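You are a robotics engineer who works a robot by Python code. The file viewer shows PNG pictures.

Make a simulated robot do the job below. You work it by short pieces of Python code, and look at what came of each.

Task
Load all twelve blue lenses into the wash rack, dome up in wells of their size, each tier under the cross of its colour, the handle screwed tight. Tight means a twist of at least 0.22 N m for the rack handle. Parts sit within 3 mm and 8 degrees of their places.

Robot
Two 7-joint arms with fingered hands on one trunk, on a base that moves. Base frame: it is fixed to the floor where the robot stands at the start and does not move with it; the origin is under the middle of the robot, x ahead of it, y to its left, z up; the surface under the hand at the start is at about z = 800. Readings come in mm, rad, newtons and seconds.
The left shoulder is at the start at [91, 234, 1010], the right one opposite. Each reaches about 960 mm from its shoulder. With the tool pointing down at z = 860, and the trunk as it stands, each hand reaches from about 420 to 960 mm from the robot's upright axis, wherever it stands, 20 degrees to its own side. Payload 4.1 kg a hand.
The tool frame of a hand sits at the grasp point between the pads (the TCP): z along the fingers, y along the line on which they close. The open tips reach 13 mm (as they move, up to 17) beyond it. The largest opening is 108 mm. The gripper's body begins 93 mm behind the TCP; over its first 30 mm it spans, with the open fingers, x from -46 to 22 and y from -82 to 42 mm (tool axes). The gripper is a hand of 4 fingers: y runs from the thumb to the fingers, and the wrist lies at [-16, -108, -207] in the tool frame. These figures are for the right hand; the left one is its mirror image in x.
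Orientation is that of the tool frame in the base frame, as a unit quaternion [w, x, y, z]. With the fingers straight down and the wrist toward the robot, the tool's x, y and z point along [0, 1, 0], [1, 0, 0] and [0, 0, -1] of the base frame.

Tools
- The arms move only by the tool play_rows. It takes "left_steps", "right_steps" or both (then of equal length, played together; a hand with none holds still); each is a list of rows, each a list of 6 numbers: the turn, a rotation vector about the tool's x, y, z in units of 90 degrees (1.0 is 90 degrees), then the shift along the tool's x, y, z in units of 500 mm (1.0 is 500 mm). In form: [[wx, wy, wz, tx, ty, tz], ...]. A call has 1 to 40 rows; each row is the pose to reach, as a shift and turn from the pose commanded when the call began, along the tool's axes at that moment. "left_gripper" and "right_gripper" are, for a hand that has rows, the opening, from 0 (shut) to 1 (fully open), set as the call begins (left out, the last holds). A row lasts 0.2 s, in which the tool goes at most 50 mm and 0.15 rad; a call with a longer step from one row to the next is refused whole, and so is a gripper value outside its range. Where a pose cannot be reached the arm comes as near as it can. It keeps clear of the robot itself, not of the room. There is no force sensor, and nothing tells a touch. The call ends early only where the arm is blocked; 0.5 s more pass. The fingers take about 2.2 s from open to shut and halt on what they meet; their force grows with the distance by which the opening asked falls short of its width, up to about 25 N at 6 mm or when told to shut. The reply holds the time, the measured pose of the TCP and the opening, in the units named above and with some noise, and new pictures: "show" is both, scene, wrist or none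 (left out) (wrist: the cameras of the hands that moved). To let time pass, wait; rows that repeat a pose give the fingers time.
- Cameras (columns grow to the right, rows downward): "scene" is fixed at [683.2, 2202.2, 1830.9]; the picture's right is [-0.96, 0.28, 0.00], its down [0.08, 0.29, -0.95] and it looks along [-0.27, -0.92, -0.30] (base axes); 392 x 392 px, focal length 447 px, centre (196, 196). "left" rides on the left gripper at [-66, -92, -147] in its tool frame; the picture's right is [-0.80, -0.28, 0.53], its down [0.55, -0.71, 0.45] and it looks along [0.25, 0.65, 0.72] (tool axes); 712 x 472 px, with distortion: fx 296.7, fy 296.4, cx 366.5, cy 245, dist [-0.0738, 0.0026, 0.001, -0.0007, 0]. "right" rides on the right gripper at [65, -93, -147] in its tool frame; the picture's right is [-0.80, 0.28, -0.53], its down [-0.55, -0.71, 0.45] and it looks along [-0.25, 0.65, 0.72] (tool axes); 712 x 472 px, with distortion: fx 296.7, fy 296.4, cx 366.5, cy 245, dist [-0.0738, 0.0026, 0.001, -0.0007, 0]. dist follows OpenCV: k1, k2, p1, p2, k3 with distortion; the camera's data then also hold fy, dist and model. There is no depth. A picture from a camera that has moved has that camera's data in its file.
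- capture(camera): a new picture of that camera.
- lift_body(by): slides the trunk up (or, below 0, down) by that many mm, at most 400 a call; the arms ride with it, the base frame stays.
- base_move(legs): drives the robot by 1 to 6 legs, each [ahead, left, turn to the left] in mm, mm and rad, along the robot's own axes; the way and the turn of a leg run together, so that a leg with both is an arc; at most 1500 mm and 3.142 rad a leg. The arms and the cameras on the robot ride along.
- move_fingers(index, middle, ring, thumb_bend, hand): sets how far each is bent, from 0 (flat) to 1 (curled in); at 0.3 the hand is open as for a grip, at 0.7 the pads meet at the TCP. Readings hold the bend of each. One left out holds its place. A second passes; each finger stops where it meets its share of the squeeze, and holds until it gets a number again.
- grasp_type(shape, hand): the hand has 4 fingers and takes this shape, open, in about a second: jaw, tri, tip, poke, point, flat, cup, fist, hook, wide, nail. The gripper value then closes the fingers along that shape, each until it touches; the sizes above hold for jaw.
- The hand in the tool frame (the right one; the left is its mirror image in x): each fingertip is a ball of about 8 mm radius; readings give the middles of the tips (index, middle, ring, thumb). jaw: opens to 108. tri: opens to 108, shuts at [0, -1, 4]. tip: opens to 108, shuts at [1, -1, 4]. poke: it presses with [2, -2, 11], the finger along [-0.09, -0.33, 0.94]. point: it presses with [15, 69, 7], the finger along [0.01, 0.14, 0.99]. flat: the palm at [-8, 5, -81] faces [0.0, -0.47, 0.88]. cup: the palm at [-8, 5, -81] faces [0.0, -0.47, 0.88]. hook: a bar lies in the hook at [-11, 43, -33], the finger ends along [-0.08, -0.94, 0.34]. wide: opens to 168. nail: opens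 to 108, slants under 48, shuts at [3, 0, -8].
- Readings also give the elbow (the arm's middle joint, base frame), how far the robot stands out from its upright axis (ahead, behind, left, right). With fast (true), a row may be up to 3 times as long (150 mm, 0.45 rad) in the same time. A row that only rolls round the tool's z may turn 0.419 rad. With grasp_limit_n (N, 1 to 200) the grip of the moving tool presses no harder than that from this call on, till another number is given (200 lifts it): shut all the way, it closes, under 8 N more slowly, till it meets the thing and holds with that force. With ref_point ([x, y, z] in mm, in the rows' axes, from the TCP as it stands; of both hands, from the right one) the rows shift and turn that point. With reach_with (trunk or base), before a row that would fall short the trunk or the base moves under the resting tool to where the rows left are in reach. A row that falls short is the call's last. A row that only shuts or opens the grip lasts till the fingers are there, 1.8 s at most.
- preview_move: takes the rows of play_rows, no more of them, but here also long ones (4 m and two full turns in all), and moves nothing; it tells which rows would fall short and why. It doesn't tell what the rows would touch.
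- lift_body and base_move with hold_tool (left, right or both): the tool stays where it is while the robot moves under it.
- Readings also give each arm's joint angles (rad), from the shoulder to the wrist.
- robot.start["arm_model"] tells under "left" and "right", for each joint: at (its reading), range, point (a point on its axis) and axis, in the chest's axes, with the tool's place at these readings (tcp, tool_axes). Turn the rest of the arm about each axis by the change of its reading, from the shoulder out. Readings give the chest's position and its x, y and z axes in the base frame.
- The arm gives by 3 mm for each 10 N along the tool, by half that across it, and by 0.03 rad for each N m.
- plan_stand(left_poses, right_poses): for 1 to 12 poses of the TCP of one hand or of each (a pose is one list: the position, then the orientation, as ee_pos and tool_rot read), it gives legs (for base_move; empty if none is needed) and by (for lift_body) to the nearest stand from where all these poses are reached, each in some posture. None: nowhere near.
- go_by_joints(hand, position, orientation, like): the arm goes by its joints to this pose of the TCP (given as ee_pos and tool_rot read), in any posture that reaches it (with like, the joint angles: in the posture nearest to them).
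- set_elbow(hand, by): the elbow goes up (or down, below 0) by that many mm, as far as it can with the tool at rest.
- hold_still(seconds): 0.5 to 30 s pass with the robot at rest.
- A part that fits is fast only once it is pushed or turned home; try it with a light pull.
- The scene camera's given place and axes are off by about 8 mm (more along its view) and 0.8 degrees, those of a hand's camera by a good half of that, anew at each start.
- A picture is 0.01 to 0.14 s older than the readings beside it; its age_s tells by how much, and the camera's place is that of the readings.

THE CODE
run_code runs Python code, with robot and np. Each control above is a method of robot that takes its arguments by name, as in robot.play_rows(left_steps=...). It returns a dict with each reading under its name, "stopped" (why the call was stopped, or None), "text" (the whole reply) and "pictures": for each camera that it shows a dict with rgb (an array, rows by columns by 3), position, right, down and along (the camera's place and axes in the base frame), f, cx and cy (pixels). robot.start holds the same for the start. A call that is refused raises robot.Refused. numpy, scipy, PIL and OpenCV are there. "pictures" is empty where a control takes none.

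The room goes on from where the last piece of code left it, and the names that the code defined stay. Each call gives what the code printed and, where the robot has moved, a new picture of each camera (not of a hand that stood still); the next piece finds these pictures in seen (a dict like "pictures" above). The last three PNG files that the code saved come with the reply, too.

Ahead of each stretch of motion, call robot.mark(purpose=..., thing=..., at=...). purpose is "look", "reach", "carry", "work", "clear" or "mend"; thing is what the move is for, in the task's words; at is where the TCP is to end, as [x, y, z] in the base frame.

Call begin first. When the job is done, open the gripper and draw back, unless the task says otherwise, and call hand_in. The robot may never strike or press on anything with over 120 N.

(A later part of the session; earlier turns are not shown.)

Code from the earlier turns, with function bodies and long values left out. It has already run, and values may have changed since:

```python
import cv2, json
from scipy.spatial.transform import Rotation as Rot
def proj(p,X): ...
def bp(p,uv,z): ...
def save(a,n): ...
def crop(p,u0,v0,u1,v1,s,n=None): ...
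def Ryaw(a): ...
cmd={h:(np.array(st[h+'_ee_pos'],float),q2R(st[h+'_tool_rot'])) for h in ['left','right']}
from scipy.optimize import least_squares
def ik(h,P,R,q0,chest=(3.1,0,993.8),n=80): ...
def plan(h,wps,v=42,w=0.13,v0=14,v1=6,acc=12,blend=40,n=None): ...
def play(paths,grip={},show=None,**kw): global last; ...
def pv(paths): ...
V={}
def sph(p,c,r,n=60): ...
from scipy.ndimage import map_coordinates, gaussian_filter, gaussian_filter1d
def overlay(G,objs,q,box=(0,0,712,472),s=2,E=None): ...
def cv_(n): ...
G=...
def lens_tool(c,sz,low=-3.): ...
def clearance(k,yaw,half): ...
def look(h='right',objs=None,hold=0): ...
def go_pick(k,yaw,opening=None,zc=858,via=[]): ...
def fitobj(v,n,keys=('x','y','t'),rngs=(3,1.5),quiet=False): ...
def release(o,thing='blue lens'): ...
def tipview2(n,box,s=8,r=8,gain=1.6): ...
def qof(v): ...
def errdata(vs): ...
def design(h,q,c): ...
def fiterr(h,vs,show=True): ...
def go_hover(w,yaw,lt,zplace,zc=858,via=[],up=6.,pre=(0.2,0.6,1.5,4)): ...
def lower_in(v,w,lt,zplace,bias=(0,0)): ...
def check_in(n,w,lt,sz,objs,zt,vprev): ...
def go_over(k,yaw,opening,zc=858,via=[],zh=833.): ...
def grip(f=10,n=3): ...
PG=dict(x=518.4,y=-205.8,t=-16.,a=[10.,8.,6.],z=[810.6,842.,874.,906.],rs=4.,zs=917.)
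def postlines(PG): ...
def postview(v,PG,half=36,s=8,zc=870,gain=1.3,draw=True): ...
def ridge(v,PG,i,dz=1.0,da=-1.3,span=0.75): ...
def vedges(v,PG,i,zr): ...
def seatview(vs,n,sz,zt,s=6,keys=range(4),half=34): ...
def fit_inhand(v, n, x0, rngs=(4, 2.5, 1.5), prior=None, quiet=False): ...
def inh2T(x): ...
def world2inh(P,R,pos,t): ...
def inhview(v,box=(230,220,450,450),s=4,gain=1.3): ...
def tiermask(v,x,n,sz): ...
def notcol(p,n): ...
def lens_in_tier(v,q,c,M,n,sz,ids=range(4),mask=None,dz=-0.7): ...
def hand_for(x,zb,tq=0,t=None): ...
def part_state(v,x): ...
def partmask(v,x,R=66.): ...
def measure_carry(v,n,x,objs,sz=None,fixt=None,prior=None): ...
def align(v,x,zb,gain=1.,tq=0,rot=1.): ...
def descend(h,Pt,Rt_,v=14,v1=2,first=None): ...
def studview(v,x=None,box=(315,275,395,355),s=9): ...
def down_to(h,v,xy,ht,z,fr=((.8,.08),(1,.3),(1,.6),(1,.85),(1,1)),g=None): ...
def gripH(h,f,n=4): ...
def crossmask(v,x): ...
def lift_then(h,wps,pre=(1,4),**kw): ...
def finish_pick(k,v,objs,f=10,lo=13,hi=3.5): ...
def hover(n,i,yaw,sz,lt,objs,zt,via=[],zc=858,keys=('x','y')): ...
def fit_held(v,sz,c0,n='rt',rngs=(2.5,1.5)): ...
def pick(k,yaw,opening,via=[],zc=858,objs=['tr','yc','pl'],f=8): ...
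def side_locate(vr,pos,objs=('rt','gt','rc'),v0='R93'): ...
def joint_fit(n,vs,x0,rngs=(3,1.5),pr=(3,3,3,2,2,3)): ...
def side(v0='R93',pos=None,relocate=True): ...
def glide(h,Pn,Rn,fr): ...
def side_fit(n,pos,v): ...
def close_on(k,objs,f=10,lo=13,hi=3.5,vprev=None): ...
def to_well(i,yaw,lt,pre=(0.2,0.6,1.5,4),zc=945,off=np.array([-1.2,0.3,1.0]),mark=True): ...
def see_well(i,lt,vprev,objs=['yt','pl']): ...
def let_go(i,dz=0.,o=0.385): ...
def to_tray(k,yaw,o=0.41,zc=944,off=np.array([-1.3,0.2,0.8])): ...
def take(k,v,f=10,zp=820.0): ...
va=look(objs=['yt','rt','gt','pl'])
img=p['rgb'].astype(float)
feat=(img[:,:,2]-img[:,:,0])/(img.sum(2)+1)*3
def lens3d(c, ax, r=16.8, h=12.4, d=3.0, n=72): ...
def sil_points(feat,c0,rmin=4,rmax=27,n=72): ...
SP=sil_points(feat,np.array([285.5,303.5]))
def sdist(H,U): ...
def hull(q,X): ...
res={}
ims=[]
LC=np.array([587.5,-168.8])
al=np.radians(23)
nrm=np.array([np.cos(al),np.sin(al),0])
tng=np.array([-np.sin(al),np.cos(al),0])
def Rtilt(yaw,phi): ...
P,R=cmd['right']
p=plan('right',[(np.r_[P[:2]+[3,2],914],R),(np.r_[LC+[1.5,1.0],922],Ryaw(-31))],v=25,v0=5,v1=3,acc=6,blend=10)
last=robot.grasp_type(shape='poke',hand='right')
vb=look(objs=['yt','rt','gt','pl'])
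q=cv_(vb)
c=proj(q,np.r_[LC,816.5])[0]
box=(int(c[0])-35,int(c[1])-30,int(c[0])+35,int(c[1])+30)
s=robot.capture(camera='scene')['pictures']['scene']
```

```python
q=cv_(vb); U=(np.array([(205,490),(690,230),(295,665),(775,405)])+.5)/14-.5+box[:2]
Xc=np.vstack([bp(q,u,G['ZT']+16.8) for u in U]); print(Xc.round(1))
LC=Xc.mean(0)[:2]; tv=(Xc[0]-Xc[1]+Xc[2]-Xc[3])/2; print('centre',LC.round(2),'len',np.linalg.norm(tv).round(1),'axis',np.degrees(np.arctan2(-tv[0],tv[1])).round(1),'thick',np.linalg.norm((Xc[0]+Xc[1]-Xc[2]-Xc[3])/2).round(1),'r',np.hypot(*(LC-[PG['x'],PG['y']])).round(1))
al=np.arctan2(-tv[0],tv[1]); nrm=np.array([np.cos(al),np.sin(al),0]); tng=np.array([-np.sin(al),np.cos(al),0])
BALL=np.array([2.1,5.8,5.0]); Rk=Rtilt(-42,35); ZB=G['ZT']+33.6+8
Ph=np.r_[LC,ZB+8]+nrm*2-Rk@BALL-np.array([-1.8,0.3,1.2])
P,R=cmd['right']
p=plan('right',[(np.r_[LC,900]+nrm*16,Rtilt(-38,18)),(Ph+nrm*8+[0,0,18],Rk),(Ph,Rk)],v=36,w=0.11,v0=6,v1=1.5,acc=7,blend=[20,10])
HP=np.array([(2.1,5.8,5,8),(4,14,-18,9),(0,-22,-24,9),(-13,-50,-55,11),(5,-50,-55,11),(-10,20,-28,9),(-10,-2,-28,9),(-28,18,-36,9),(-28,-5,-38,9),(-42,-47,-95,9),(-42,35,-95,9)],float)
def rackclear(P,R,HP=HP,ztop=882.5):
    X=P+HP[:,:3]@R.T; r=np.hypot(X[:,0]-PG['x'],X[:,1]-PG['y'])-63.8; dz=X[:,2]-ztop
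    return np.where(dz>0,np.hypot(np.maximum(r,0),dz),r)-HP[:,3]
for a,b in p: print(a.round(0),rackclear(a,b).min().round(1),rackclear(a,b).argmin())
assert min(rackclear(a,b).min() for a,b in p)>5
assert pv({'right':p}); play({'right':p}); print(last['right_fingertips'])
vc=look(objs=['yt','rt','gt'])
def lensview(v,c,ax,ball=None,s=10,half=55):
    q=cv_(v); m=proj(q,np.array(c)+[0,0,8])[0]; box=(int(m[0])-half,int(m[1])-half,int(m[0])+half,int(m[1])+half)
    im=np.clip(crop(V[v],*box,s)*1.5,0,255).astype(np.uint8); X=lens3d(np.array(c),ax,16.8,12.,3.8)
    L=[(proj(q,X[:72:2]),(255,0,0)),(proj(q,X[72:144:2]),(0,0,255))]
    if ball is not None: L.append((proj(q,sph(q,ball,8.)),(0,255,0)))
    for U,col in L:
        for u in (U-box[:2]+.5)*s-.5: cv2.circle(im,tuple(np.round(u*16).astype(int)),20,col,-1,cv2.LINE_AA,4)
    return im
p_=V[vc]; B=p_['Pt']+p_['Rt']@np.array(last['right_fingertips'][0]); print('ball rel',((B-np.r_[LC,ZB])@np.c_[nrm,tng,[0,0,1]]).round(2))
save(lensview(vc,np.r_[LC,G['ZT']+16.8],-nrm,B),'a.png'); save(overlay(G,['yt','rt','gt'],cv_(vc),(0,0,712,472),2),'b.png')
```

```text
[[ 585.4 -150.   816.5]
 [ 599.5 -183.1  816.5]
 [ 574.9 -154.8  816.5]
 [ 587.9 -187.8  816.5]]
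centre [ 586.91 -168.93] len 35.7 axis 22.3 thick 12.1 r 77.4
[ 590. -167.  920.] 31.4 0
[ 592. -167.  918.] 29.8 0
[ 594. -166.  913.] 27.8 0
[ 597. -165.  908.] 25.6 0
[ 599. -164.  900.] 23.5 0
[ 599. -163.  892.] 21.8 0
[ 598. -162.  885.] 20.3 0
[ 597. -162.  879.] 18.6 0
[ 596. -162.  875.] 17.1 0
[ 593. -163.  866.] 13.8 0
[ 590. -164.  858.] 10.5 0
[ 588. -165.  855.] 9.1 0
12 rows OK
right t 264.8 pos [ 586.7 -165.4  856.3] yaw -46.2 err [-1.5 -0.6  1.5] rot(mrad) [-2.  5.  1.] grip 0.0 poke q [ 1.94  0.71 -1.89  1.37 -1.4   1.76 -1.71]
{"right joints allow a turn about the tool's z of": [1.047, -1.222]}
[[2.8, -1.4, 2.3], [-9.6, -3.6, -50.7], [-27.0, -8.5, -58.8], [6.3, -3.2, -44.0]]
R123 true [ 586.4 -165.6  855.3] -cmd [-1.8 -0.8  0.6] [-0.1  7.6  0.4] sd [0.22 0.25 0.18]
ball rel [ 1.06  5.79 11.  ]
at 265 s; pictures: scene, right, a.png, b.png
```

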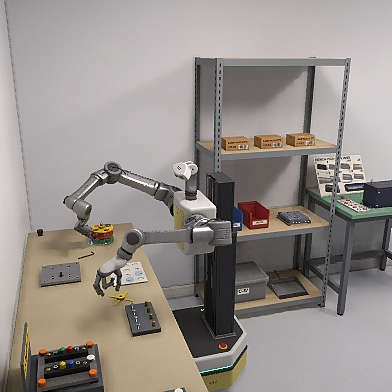

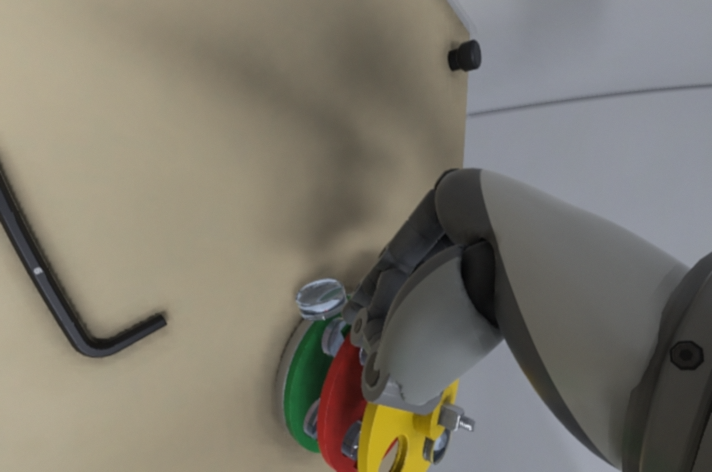

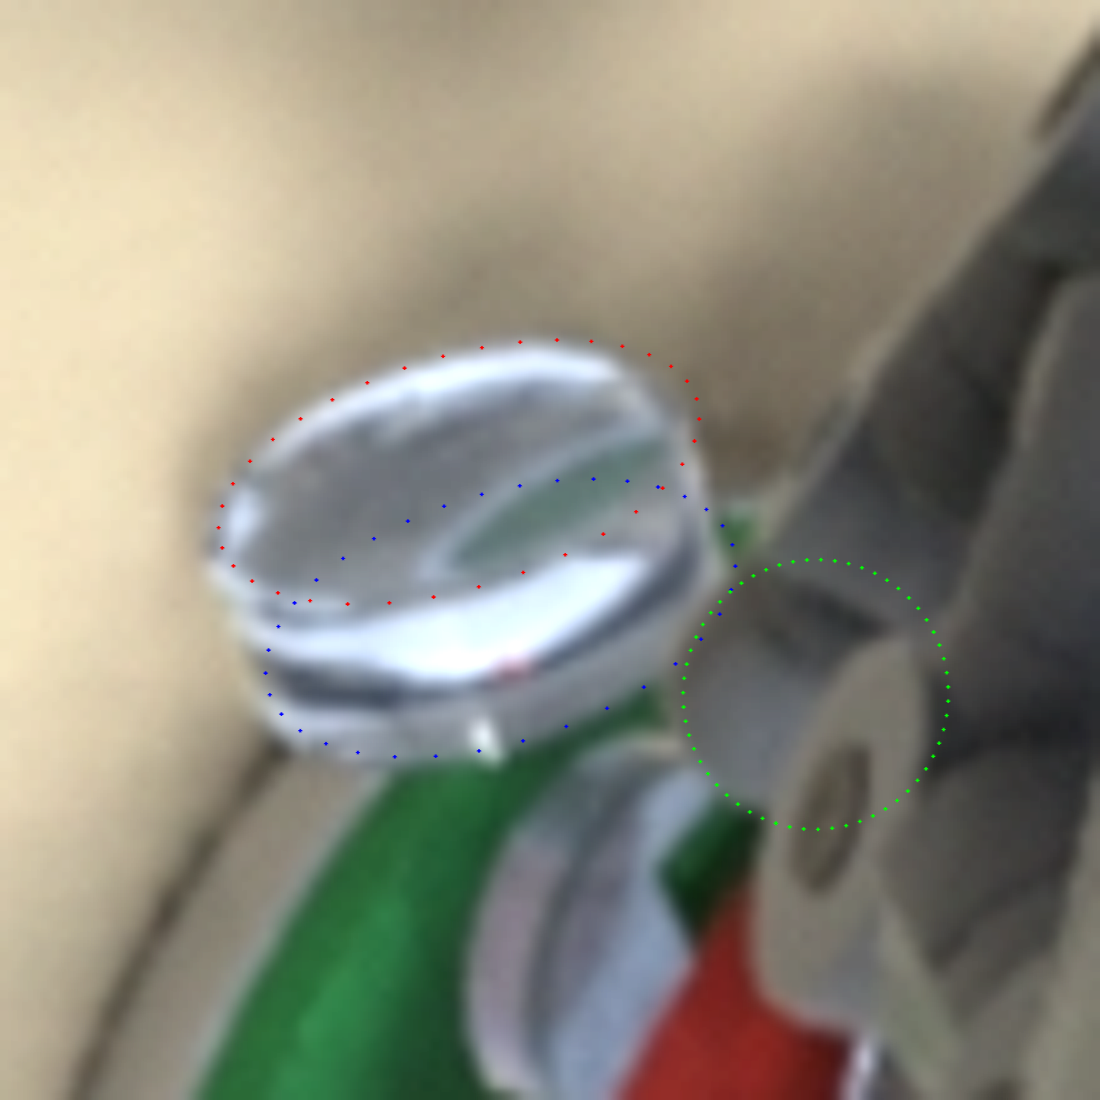

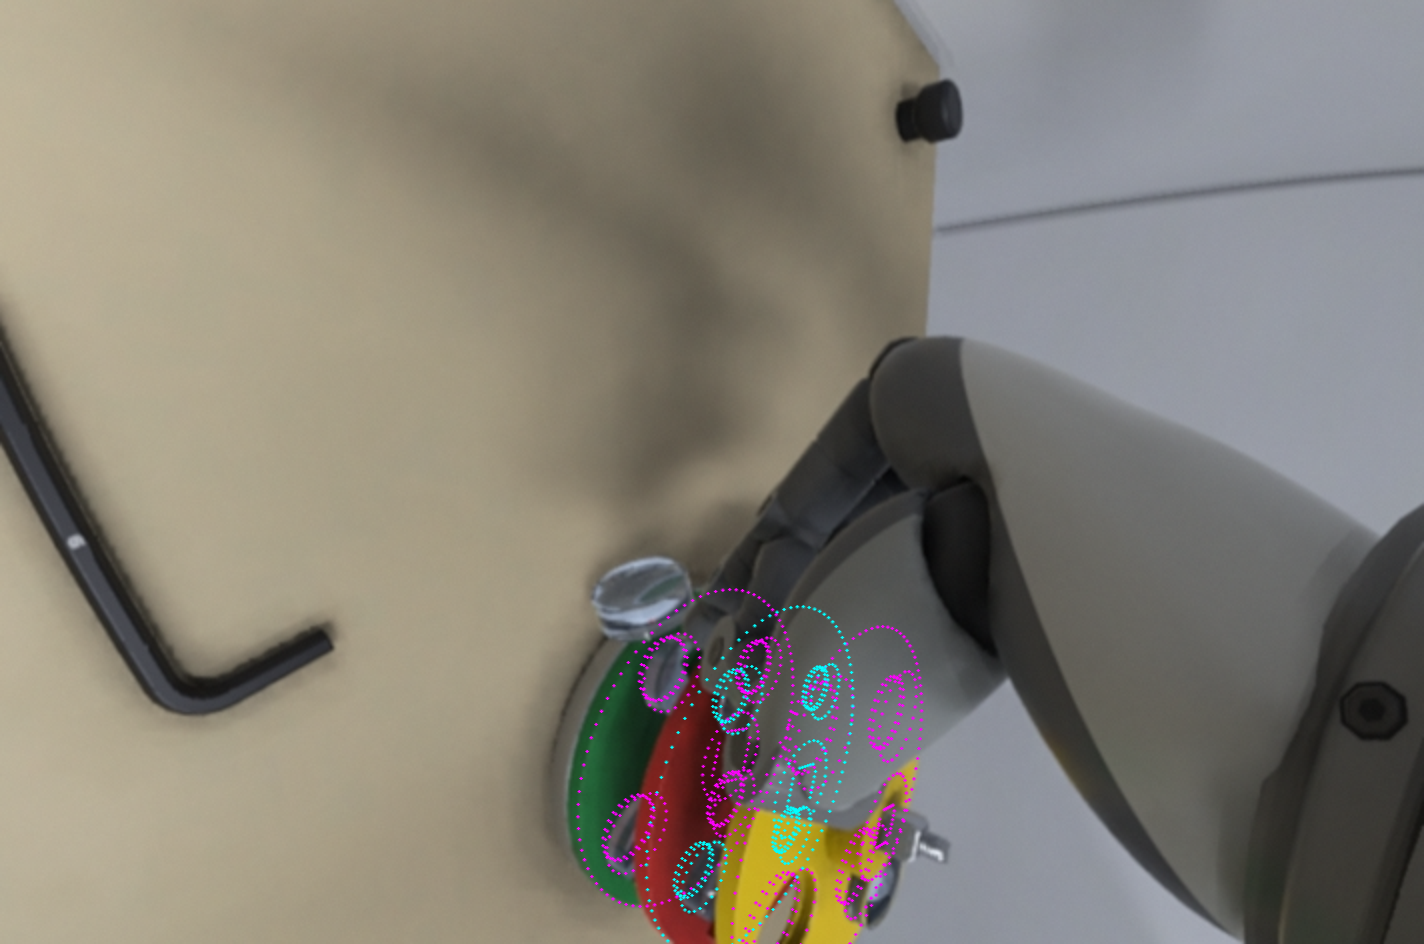

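```python
P,R=cmd['right']; d=-4.8*tng-1.0*nrm
play({'right':[(P+d*a+[0,0,-z],R) for a,z in((.5,1.5),(.9,4.5),(1,7.5),(1,10),(1,11.3),(1,11.8))]}); print(last['right_fingertips'],last['right_bend'])
vd=look(objs=['yt','rt','gt'])
p_=V[vd]; B=p_['Pt']+p_['Rt']@np.array(last['right_fingertips'][0]); print('ball rel',((B-np.r_[LC,ZB])@np.c_[nrm,tng,[0,0,1]]).round(2))
save(lensview(vd,np.r_[LC,G['ZT']+16.8],-nrm,B),'a.png')
s=robot.capture(camera='scene')['pictures']['scene']
save(crop(s['rgb'],55,195,125,255,14),'b.png')
```

```text
right t 266.4 pos [ 589.4 -170.2  844.9] yaw -46.3 err [ 0.3 -0.6  1.9] rot(mrad) [-0.  3. -2.] grip 0.0 poke q [ 1.92  0.71 -1.9   1.37 -1.42  1.74 -1.71]
{"right joints allow a turn about the tool's z of": [1.047, -1.222]}
[[3.7, -0.1, 2.8], [-9.6, -3.6, -50.7], [-27.0, -8.5, -58.8], [6.3, -3.2, -44.0]] [0.71, 0.93, 0.95, 1.0]
R124 true [ 588.6 -169.7  844. ] -cmd [-0.6 -0.1  1. ] [0.5 5.5 0.5] sd [0.23 0.24 0.18]
ball rel [ 2.3   0.36 -1.53]
at 267 s; pictures: scene, right, a.png, b.png
```

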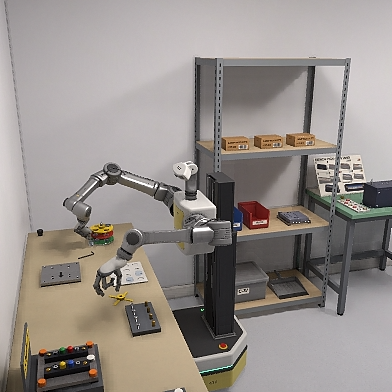

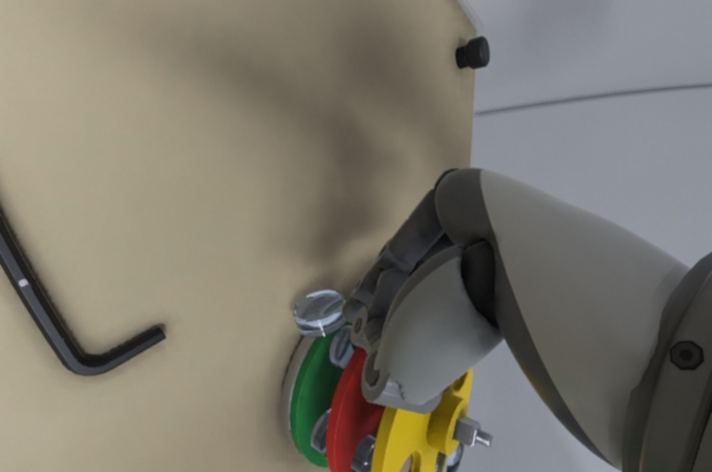

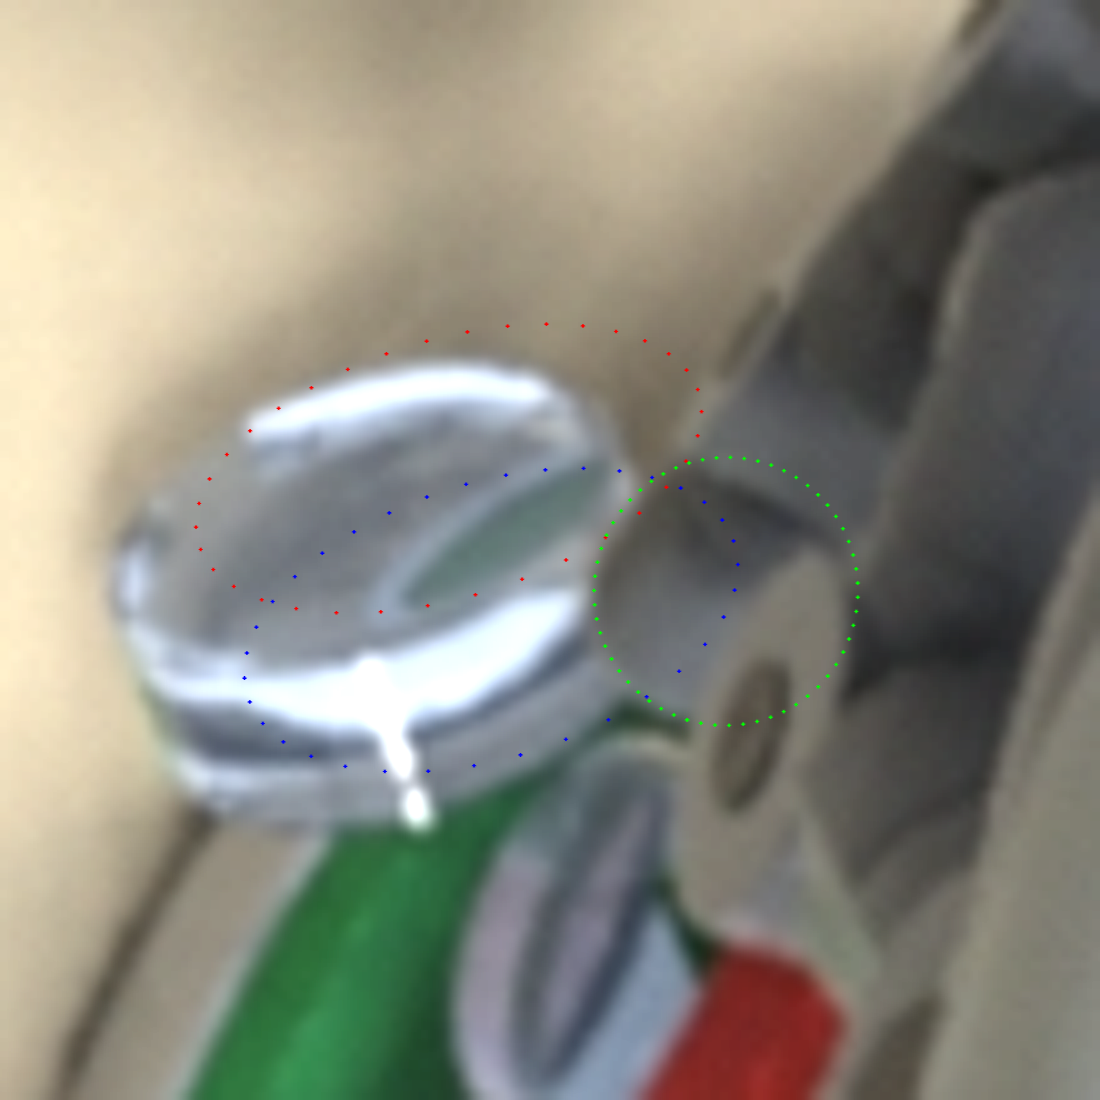

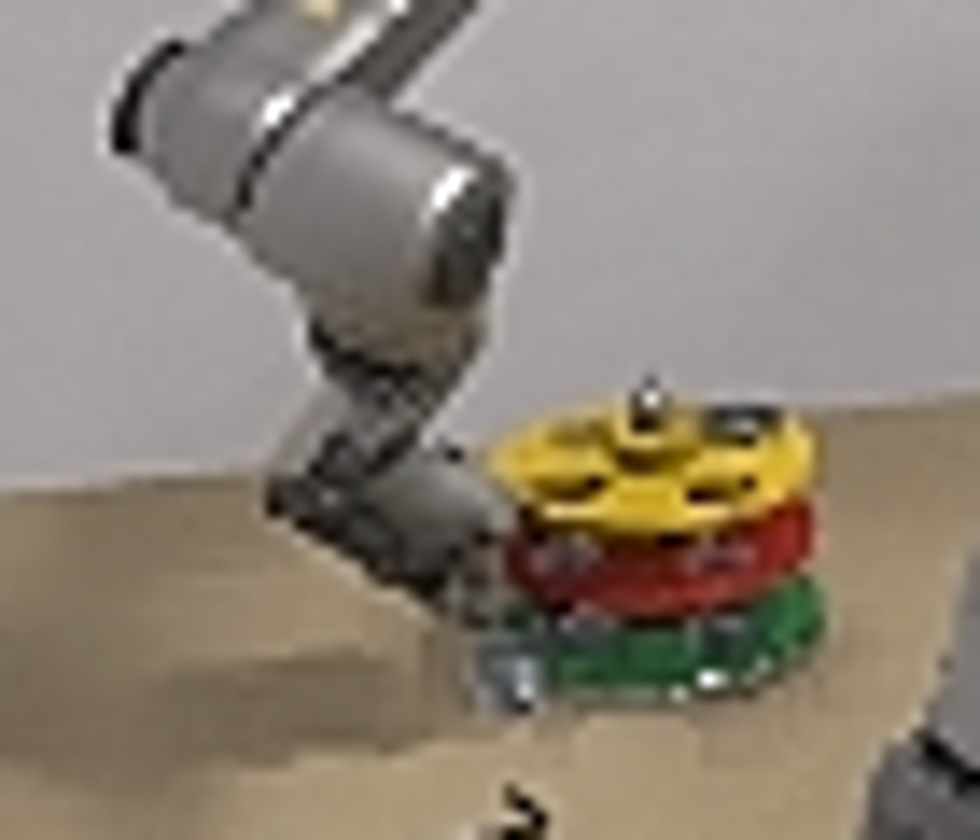

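```python
ve=look(objs=['yt','rt','gt']); p_=V[ve]; B=p_['Pt']+p_['Rt']@np.array(last['right_fingertips'][0])
print('ball rel',((B-np.r_[LC,ZB])@np.c_[nrm,tng,[0,0,1]]).round(2))
ims=[lensview(u,np.r_[LC,G['ZT']+16.8]+tng*6,-nrm,B,s=8,half=60) for u in(vd,ve)]
save(np.hstack(ims),'a.png')
```

```text
R125 true [ 588.2 -169.7  843. ] -cmd [-0.9 -0.1  0.1] [-0.6  6.2  0.2] sd [0.23 0.24 0.19]
ball rel [ 2.    0.51 -2.5 ]
at 267 s; pictures: a.png
```

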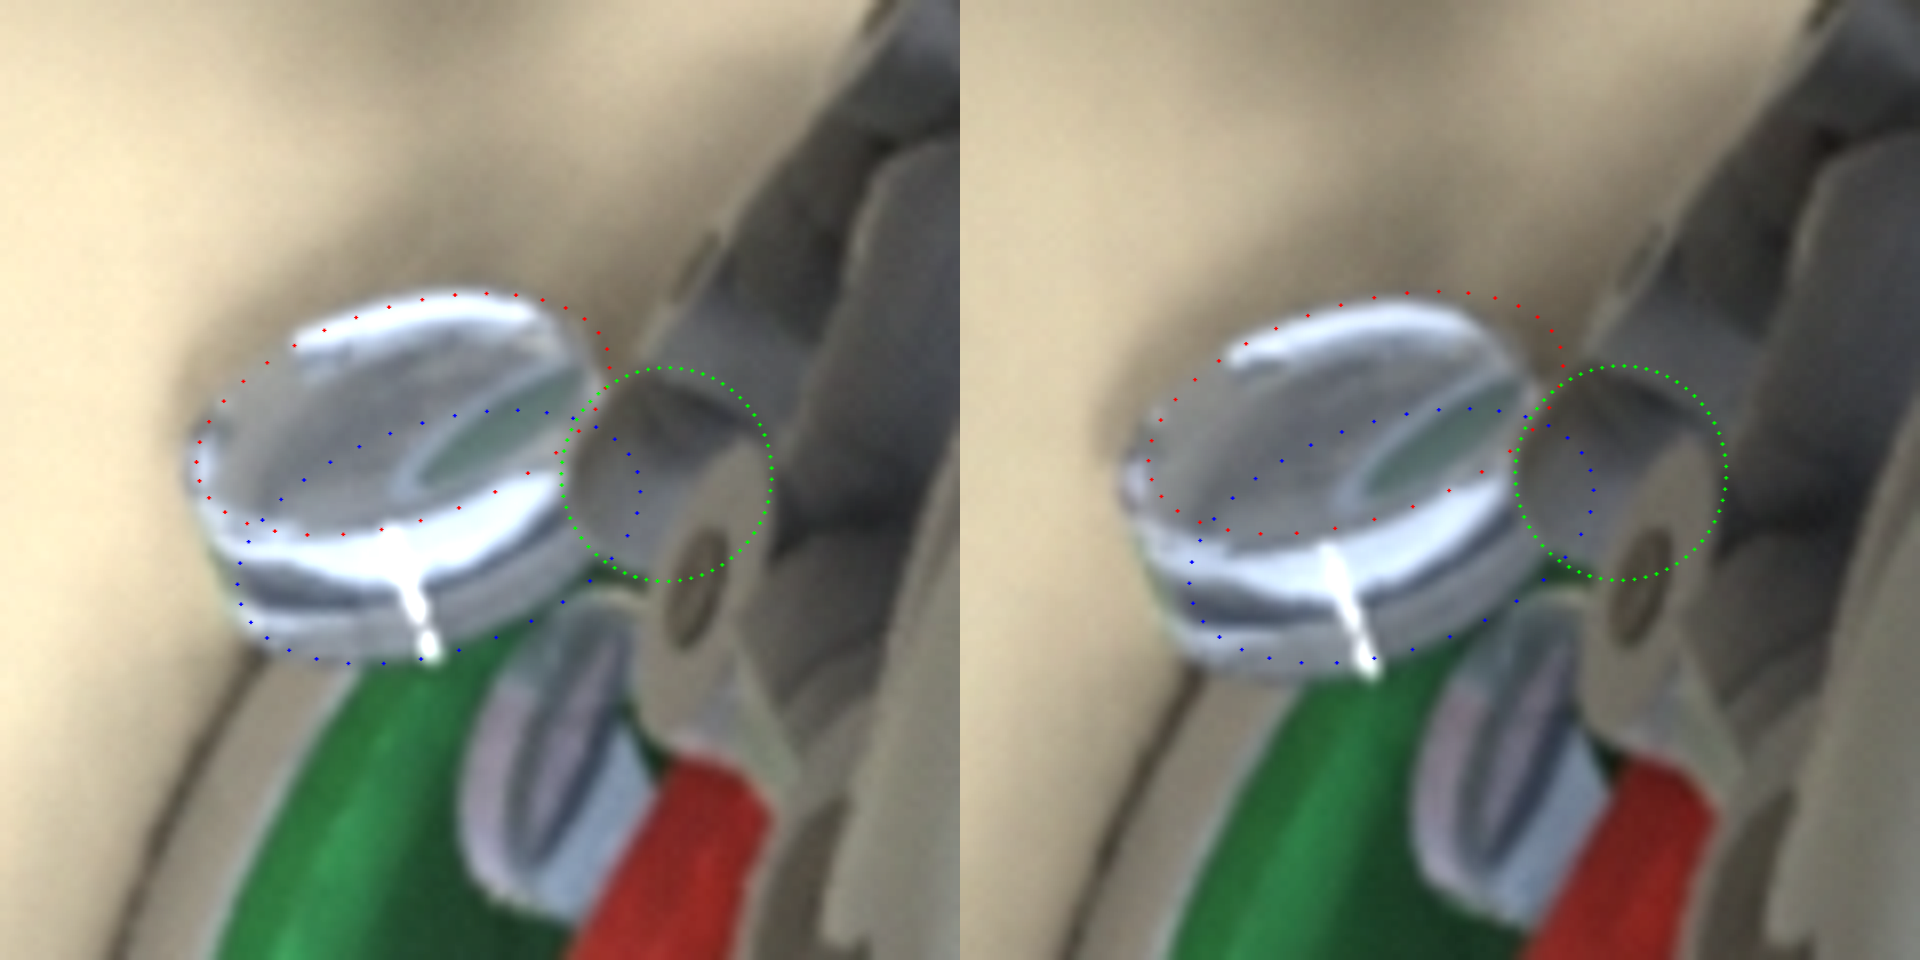

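```python
vf=look(objs=['yt','rt','gt']); print(np.abs(V[vf]['rgb'].astype(int)-V[ve]['rgb']).mean())
q=cv_(vb)
KEY=np.vstack([bp(q,np.array(u,float),G['ZT']+3) for u in((177,357),(135,371),(122,362),(94,263))]); print(KEY.round(0))
q=cv_(vf); print(np.vstack([bp(q,np.array(u,float),G['ZT']+3) for u in((164,331),(95,369),(70,362))]).round(0))
for s_ in(10,30,40,50,60):
    c=LC+s_*tng[:2]; f_=c+22.8*nrm[:2]; b=c-16*nrm[:2]
    print(s_,c.round(0),'flat at',f_.round(0),'r',np.hypot(*(f_-[PG['x'],PG['y']])).round(0),'ball r',np.hypot(*(b-[PG['x'],PG['y']])).round(0),'key',min(np.linalg.norm(f_-(KEY[0,:2]*(1-a)+KEY[1,:2]*a)) for a in np.linspace(0,1,20)).round(0))
p_=V[vf]; B=p_['Pt']+p_['Rt']@np.array(last['right_fingertips'][0])
save(lensview(vf,np.r_[LC,G['ZT']+16.8]+tng*9.5,-nrm,B,s=8,half=60),'a.png')
```

```text
R126 true [ 588.3 -169.7  843. ] -cmd [-0.9 -0.1  0.1] [-0.9  6.2  0.2] sd [0.22 0.24 0.19]
17.12015866025519
[[587. -75. 803.]
 [579. -48. 803.]
 [586. -40. 803.]
 [660. -12. 803.]]
[[588. -76. 803.]
 [578. -49. 803.]
 [583. -41. 803.]]
10 [ 583. -160.] flat at [ 604. -151.] r 101.0 ball r 64.0 key 78.0
30 [ 576. -141.] flat at [ 597. -133.] r 107.0 ball r 72.0 key 58.0
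40 [ 572. -132.] flat at [ 593. -123.] r 111.0 ball r 78.0 key 49.0
50 [ 568. -123.] flat at [ 589. -114.] r 115.0 ball r 84.0 key 39.0
60 [ 564. -113.] flat at [ 585. -105.] r 121.0 ball r 91.0 key 30.0
at 267 s; pictures: a.png
```

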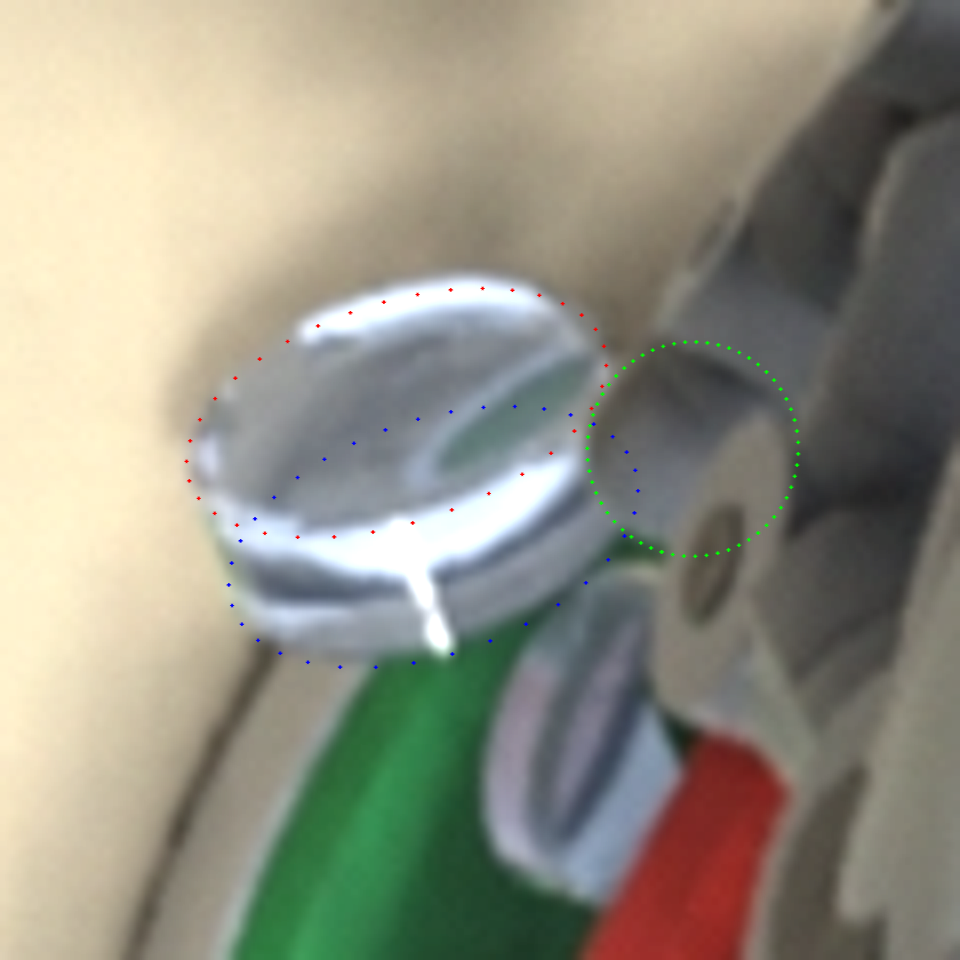

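```python
P,R=cmd['right']
way=[(0,0,-1.2),(0,0,-3),(0.2,-0.3,-5.5),(0.8,-0.5,-8),(2,-0.5,-10.5),(4,-0.6,-12),(6.5,-0.7,-13),(9,-0.8,-13.3),(11.5,-0.9,-13.5),(13.5,-1,-13.5),(15,-1,-13.5),(15.8,-1,-13.5)]
p=[(P+tng*a+nrm*b+[0,0,c],R) for a,b,c in way]
HP[0,:3]=[3.2,-0.8,2.6]; HP[1,:3]=[5,8,-20]
print([rackclear(a+[-0.9,0,0],b).min().round(1) for a,b in p],[rackclear(a,b).argmin() for a,b in p])
assert min(rackclear(a+[-0.9,0,0],b).min() for a,b in p)>2.5
play({'right':p}); print(last['right_fingertips'])
vg=look(objs=['yt','rt','gt']); p_=V[vg]; B=p_['Pt']+p_['Rt']@np.array(last['right_fingertips'][0])
print('ball rel',((B-np.r_[LC,ZB])@np.c_[nrm,tng,[0,0,1]]).round(2))
save(lensview(vg,np.r_[LC,G['ZT']+16.8]+tng*39+nrm,-nrm,B,s=8,half=70),'a.png')
```

```text
[np.float64(5.9), np.float64(5.2), np.float64(4.4), np.float64(4.0), np.float64(4.1), np.float64(4.0), np.float64(4.1), np.float64(4.2), np.float64(4.4), np.float64(4.6), np.float64(4.9), np.float64(5.0)] [np.int64(8), np.int64(8), np.int64(8), np.int64(8), np.int64(8), np.int64(8), np.int64(8), np.int64(8), np.int64(8), np.int64(8), np.int64(8), np.int64(8)]
right t 269.5 pos [ 581.  -155.1  830.5] yaw -46.2 err [-1.2  0.2  1. ] rot(mrad) [ 0.  3. -0.] grip 0.0 poke q [ 1.91  0.68 -1.89  1.39 -1.41  1.73 -1.66]
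{"right joints allow a turn about the tool's z of": [1.047, -1.396]}
[[3.1, 1.1, 4.2], [-9.6, -3.6, -50.7], [-27.0, -8.5, -58.8], [6.3, -3.2, -44.0]]
R127 true [ 581.3 -153.9  830.2] -cmd [-0.9  1.4  0.7] [-3.1  7.1 -1.1] sd [0.4  0.5  0.21]
ball rel [  0.72  16.38 -16.49]
at 269 s; pictures: scene, right, a.png
```

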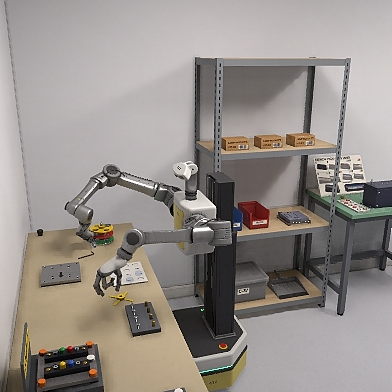

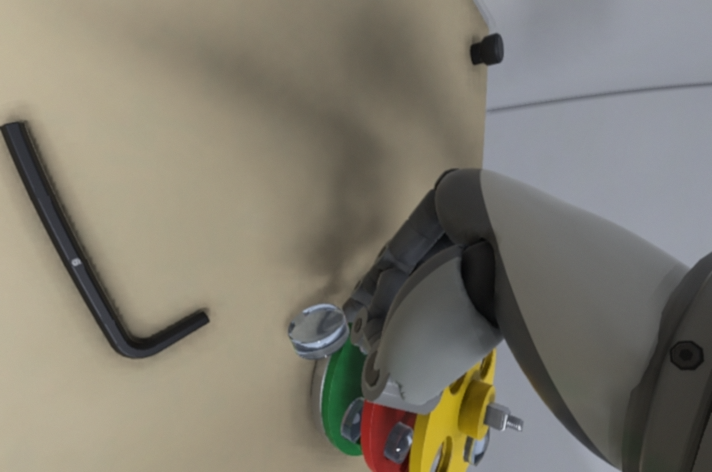

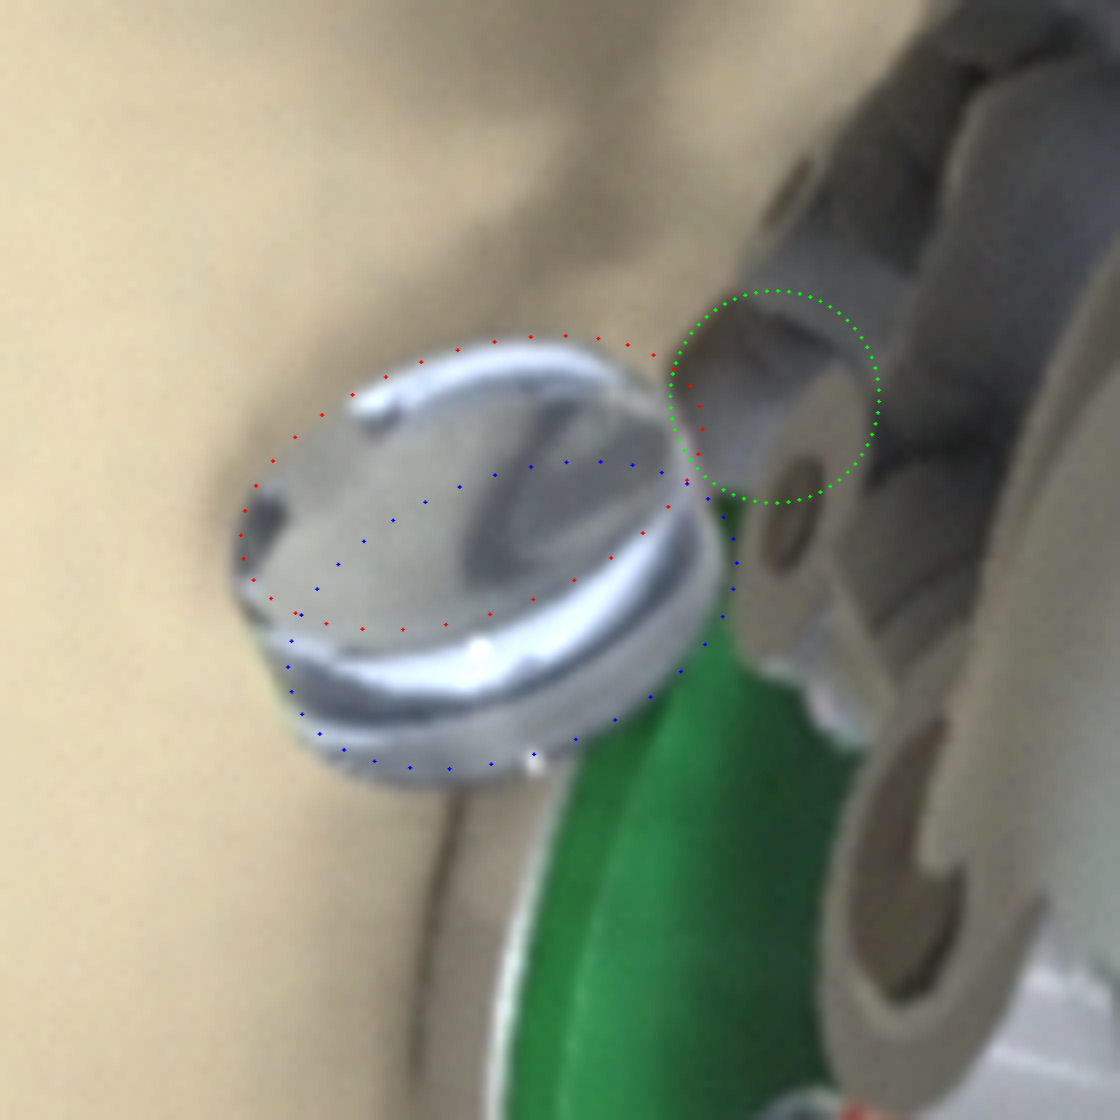

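```python
vh=look(objs=['yt','rt','gt']); p_=V[vh]; q=cv_(vh); B=p_['Pt']+p_['Rt']@np.array(last['right_fingertips'][0])
def fit_standing(v,c0,a0,skip):
    p=V[v]; q=cv_(v); img=p['rgb'].astype(float); ft=(img[:,:,2]-0.5*img[:,:,0]-0.5*img[:,:,1])/(img.sum(2)+1)*3; x=np.r_[c0,a0]
    mk=lambda x:lens3d(np.r_[x[:2],G['ZT']+16.8],-np.array([np.cos(np.radians(x[2])),np.sin(np.radians(x[2])),0]),16.8,12.,3.8)
    for rng in(4,2.5):
        H=hull(q,mk(x))[:,0]; cc=H.mean(0); pts=[]
        for a in np.radians(np.arange(0,360,6)):
            if skip[0]<=(np.degrees(a)+180)%360-180<=skip[1]: continue
            dr=np.array([np.cos(a),np.sin(a)]); s=np.arange(8,45,.1); sd=sdist(H,cc+s[::5,None]*dr); r0=s[::5][np.argmin(np.abs(sd))]
            s=np.arange(r0-rng-2,r0+rng+2,.1); U=cc+s[:,None]*dr; g=gaussian_filter1d(map_coordinates(ft,[U[:,1],U[:,0]],order=1),7,order=1); g[np.abs(s-r0)>rng]=1; pts.append(U[np.argmin(g)])
        pts=np.array(pts); s=least_squares(lambda x:sdist(hull(q,mk(x)),pts)-0.4,x,loss='cauchy',f_scale=.5,diff_step=1e-4); x=s.x
    print(v,x.round(2),np.median(np.abs(s.fun)).round(2)); return x
c0=(LC+40*tng[:2]+nrm[:2]*.5)
xs=fit_standing(vg,c0,22.3,(-50,-10)); xs=fit_standing(vh,c0,22.3,(-50,-10))
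L2=xs[:2]; a2=np.radians(xs[2]); n2=np.array([np.cos(a2),np.sin(a2),0]); t2=np.array([-np.sin(a2),np.cos(a2),0])
print('s,rad',((L2-LC)@np.c_[tng,nrm][:2]).round(1),'ball rel',((B-np.r_[L2,ZB])@np.c_[n2,t2,[0,0,1]]).round(2))
save(lensview(vh,np.r_[L2,G['ZT']+16.8],-n2,B,s=8,half=70),'a.png')
BALL=np.array([3.2,0.,3.2]); HP[0,:3]=BALL
def Rlean(yaw,phi,az): return Rot.from_rotvec(np.array([-np.sin(np.radians(az)),np.cos(np.radians(az)),0])*np.radians(phi)).as_matrix()@Ryaw(yaw)
fdir=np.array([0.09,0.33,-0.94])
for yaw,phi,az in((-42,35,22),(-42,30,45),(-42,25,45),(-42,25,60),(-50,25,55),(-50,20,55),(-55,30,70),(-60,25,60)):
    Rr=Rlean(yaw,phi,az); Pb=np.r_[L2,835.5]-n2*16-Rr@BALL; u=Rr@fdir
    print(yaw,phi,az,rackclear(Pb,Rr).round(0),'finger lean outward %.0f'%np.degrees(np.arctan2(u@n2,u[2])))
```

```text
R128 true [ 581.3 -153.9  830.1] -cmd [-1.   1.4  0.7] [-3.6  7.2 -1.1] sd [0.39 0.49 0.21]
R127 [ 572.44 -132.08   25.95] 0.3
R128 [ 572.43 -132.03   25.62] 0.29
s,rad [39.6  0.6] ball rel [ -1.27 -23.24 -16.53]
-42 35 22 [ 6. 16. 21. 37. 48.  7.  8. -3. -1. 67. 49.] finger lean outward 48
-42 30 45 [ 6. 16. 21. 38. 50.  7.  9. -4.  0. 65. 56.] finger lean outward 40
-42 25 45 [ 6. 15. 19. 34. 46.  4.  6. -8. -4. 62. 53.] finger lean outward 35
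-42 25 60 [ 6. 15. 20. 36. 48.  4.  7. -6. -3. 60. 56.] finger lean outward 32
-50 25 55 [ 6. 14. 22. 41. 52.  2.  7. -6. -1. 63. 56.] finger lean outward 31
-50 20 55 [ 6. 12. 20. 37. 48. -1.  4. -7. -6. 59. 54.] finger lean outward 27
-55 30 70 [ 6. 15. 26. 49. 59.  3. 11. -4.  5. 67. 59.] finger lean outward 29
-60 25 60 [ 6. 13. 26. 48. 58. -1.  9. -5.  2. 67. 57.] finger lean outward 27
at 269 s; pictures: a.png
```

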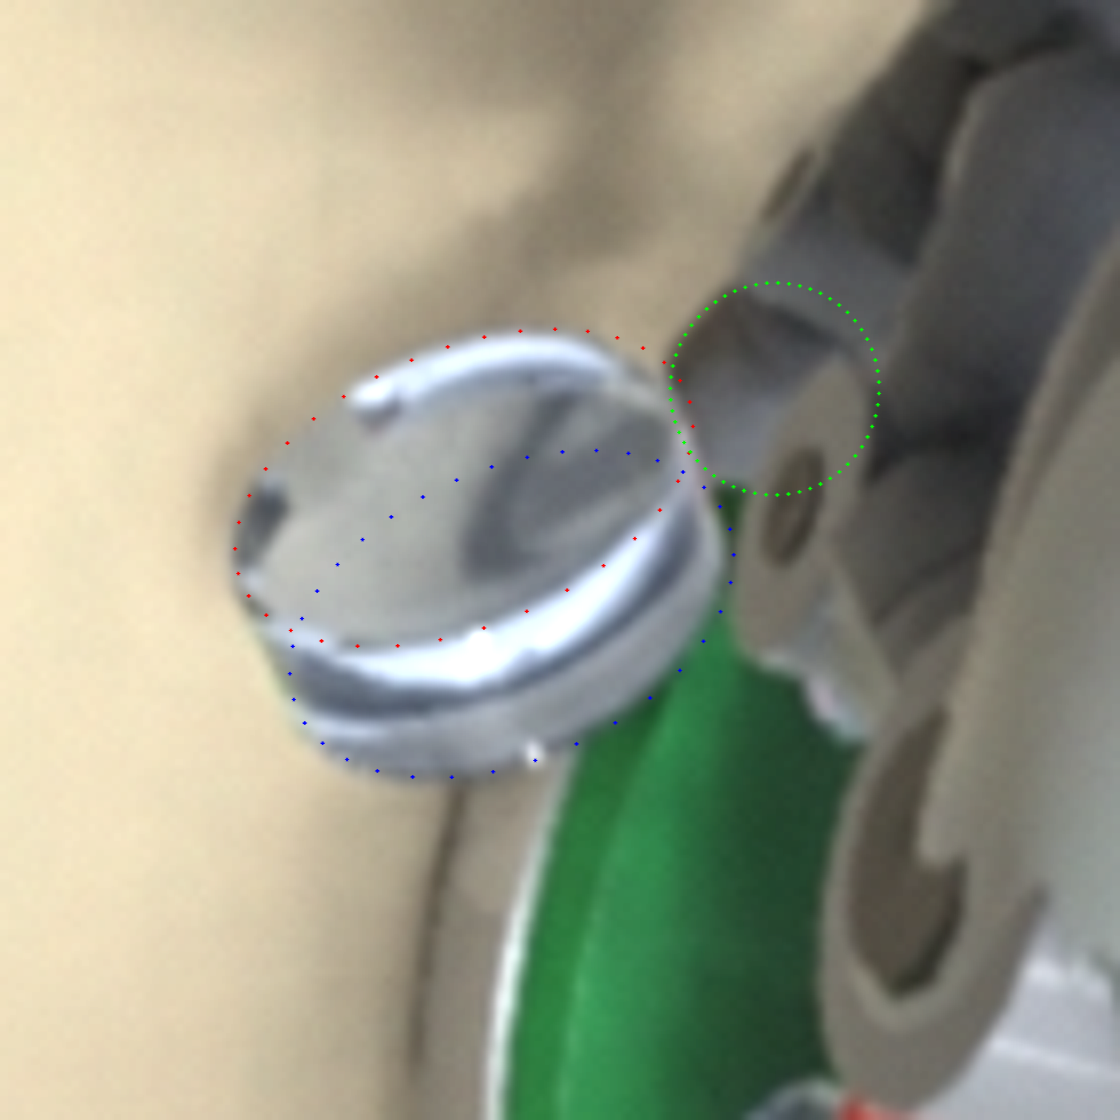

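```python
out=[]; R0=cmd['right'][1]
for yaw in range(-60,21,10):
    for phi in(25,30,35,40):
        for az in range(20,121,10):
            Rr=Rlean(yaw,phi,az); Pb=np.r_[L2,836.]-n2*15.5-Rr@BALL; u=Rr@fdir
            out.append((rackclear(Pb,Rr)[1:].min(),np.degrees(np.arctan2(u@n2,u[2])),np.degrees(Rot.from_matrix(Rr@R0.T).magnitude()),yaw,phi,az))
out=np.array(out); ok=out[(out[:,0]>5)&(out[:,1]<42)]; ok=ok[np.argsort(ok[:,2])]
print(ok[:15].round(0))
for o in ok[:6]:
    Rr=Rlean(*o[3:]); Pb=np.r_[L2,836.]-n2*15.5-Rr@BALL
    print(o[3:],np.round(ik('right',Pb,Rr,np.array(last['right_joint angles']))[0],2),'cam z',(Pb+Rr@np.array([65,-93,-147]))[2].round(0))
```

```text
[[  6.  42.  30. -40.  40.  70.]
 [  6.  40.  35. -30.  40.  80.]
 [  6.  42.  50.   0.  40.  90.]]
[-40.  40.  70.] [ 2.17  0.38 -2.19  1.58 -1.48  1.67 -1.37] cam z 893.0
[-30.  40.  80.] [ 2.18  0.42 -2.15  1.7  -1.6   1.62 -1.38] cam z 893.0
[ 0. 40. 90.] [ 2.13  0.61 -2.    1.88 -1.82  1.48 -1.75] cam z 911.0
at 269 s; pictures: none, as the robot has not moved
```

```python
Rn=Rlean(-40,40,68); off=np.array([-1.2,0.6,0.7]); LX=lens3d(np.r_[L2,G['ZT']+16.8],-n2,16.8,12.,3.8)
LX=np.vstack([LX,(LX[:72]+LX[72:144])/2])
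def lensclear(P,R):
    S=np.vstack([np.c_[BALL+np.outer(np.arange(0,26,2.),fdir),np.r_[8,8,8,[8.5]*10]],HP[2:]]); X=P+S[:,:3]@R.T
    d=np.linalg.norm(X[:,None]-LX[None],axis=2)-S[:,3:]; i,j=np.unravel_index(d.argmin(),d.shape); return d.min(),i,(LX[j]-np.r_[L2,G['ZT']])@np.c_[n2,t2,[0,0,1]]
def at(rad,t,z,Rr): return np.r_[L2,z]+n2*rad+t2*t-Rr@BALL-off
P,R=cmd['right']; Rm=Rlean(-41,37,40)
p=plan('right',[(at(0,-26,838,R),R),(at(-3,-16,852,Rm),Rm),(at(-17.5,-1.5,850,Rn),Rn),(at(-17.5,-1.5,837.3,Rn),Rn)],v=14,w=0.11,v0=3,v1=1.5,acc=4,blend=[5,6,5])
for a,b in p:
    c=lensclear(a+off,b); print(((a+off+b@BALL-np.r_[L2,0])@np.c_[n2,t2,[0,0,1]]).round(1),'rack',rackclear(a+off,b).min().round(1),'lens',c[0].round(1),c[1],c[2].round(1))
for rad in(-15,-14,-13,-12): print(rad,lensclear(at(rad,-1.5,837.3,Rn)+off,Rn))
print(pv({'right':p}))
```

```text
[ -1.  -23.8 829.7] rack 5.4 lens 2.5 0 [  0.  -14.6  25.1]
[-3.000e-01 -2.500e+01  8.374e+02] rack 7.1 lens 7.8 0 [  0.  -12.9  27.5]
[ -1.4 -21.5 844.3] rack 10.0 lens 10.4 0 [-0.  -9.7 30.5]
[ -4.  -15.5 850.8] rack 9.3 lens 12.9 0 [-6.  -7.2 32. ]
[ -8.1 -10.9 851.3] rack 7.2 lens 11.7 0 [-6.  -4.4 33. ]
[-12.8  -6.3 850.6] rack 5.1 lens 11.1 0 [-6.  -3.  33.3]
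[-15.9  -3.1 849.7] rack 4.0 lens 11.3 0 [-6.  -1.5 33.5]
[-17.5  -1.5 844.8] rack 3.5 lens 8.3 0 [-6.  -1.5 33.5]
[-17.5  -1.5 839.7] rack 3.5 lens 4.6 3 [-6.  -0.1 33.6]
[-17.5  -1.5 837.3] rack 3.5 lens 2.7 3 [-6.  -0.1 33.6]
-15 (np.float64(1.2405470124814197), np.int64(3), array([-6.        , -0.07265275, 33.5998429 ]))
-14 (np.float64(0.642452548976717), np.int64(1), array([-6.        , -1.53657908, 33.52958232]))
-13 (np.float64(-0.10307320330131997), np.int64(1), array([-6.        , -1.53657908, 33.52958232]))
-12 (np.float64(-0.7867538789029069), np.int64(1), array([-6.        , -1.53657908, 33.52958232]))
10 rows OK
True
at 269 s; pictures: scene
```

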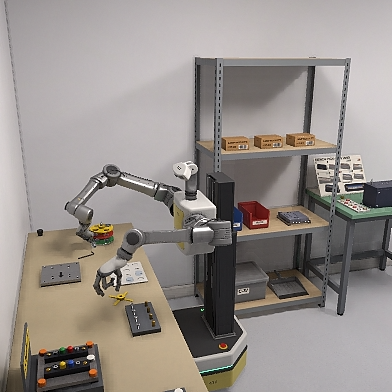

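```python
p=plan('right',[(at(0,-26,838,R),R),(at(-3,-16,852,Rm),Rm),(at(-15.5,-1,850,Rn),Rn),(at(-16,-1,844,Rn),Rn)],v=13,w=0.10,v0=3,v1=1.5,acc=4,blend=[5,6,4])
play({'right':p}); print(last['right_fingertips'])
vi=look(objs=['yt','rt','gt']); p_=V[vi]; B=p_['Pt']+p_['Rt']@np.array(last['right_fingertips'][0])
print('ball rel',((B-np.r_[L2,0])@np.c_[n2,t2,[0,0,1]]).round(2))
save(lensview(vi,np.r_[L2,G['ZT']+16.8],-n2,B,s=8,half=70),'a.png'); save(overlay(G,['yt','rt','gt'],cv_(vi),(200,200,600,472),4),'b.png')
```

```text
right t 271.9 pos [ 557.4 -140.4  849.9] yaw -35.7 err [-1.2 -0.1  2.2] rot(mrad) [-1.  0.  4.] grip 0.0 poke q [ 2.1   0.47 -2.04  1.6  -1.57  1.8  -1.4 ]
{"right joints allow a turn about the tool's z of": [1.047, -1.571]}
[[3.1, 1.1, 4.2], [-9.6, -3.6, -50.7], [-27.0, -8.5, -58.8], [6.3, -3.2, -44.0]]
R129 true [ 556.6 -141.5  848.8] -cmd [-2.  -1.1  1.1] [2.1 1.2 3.5] sd [0.25 0.39 0.22]
ball rel [-17.54  -3.6  843.91]
at 272 s; pictures: scene, right, a.png, b.png
```

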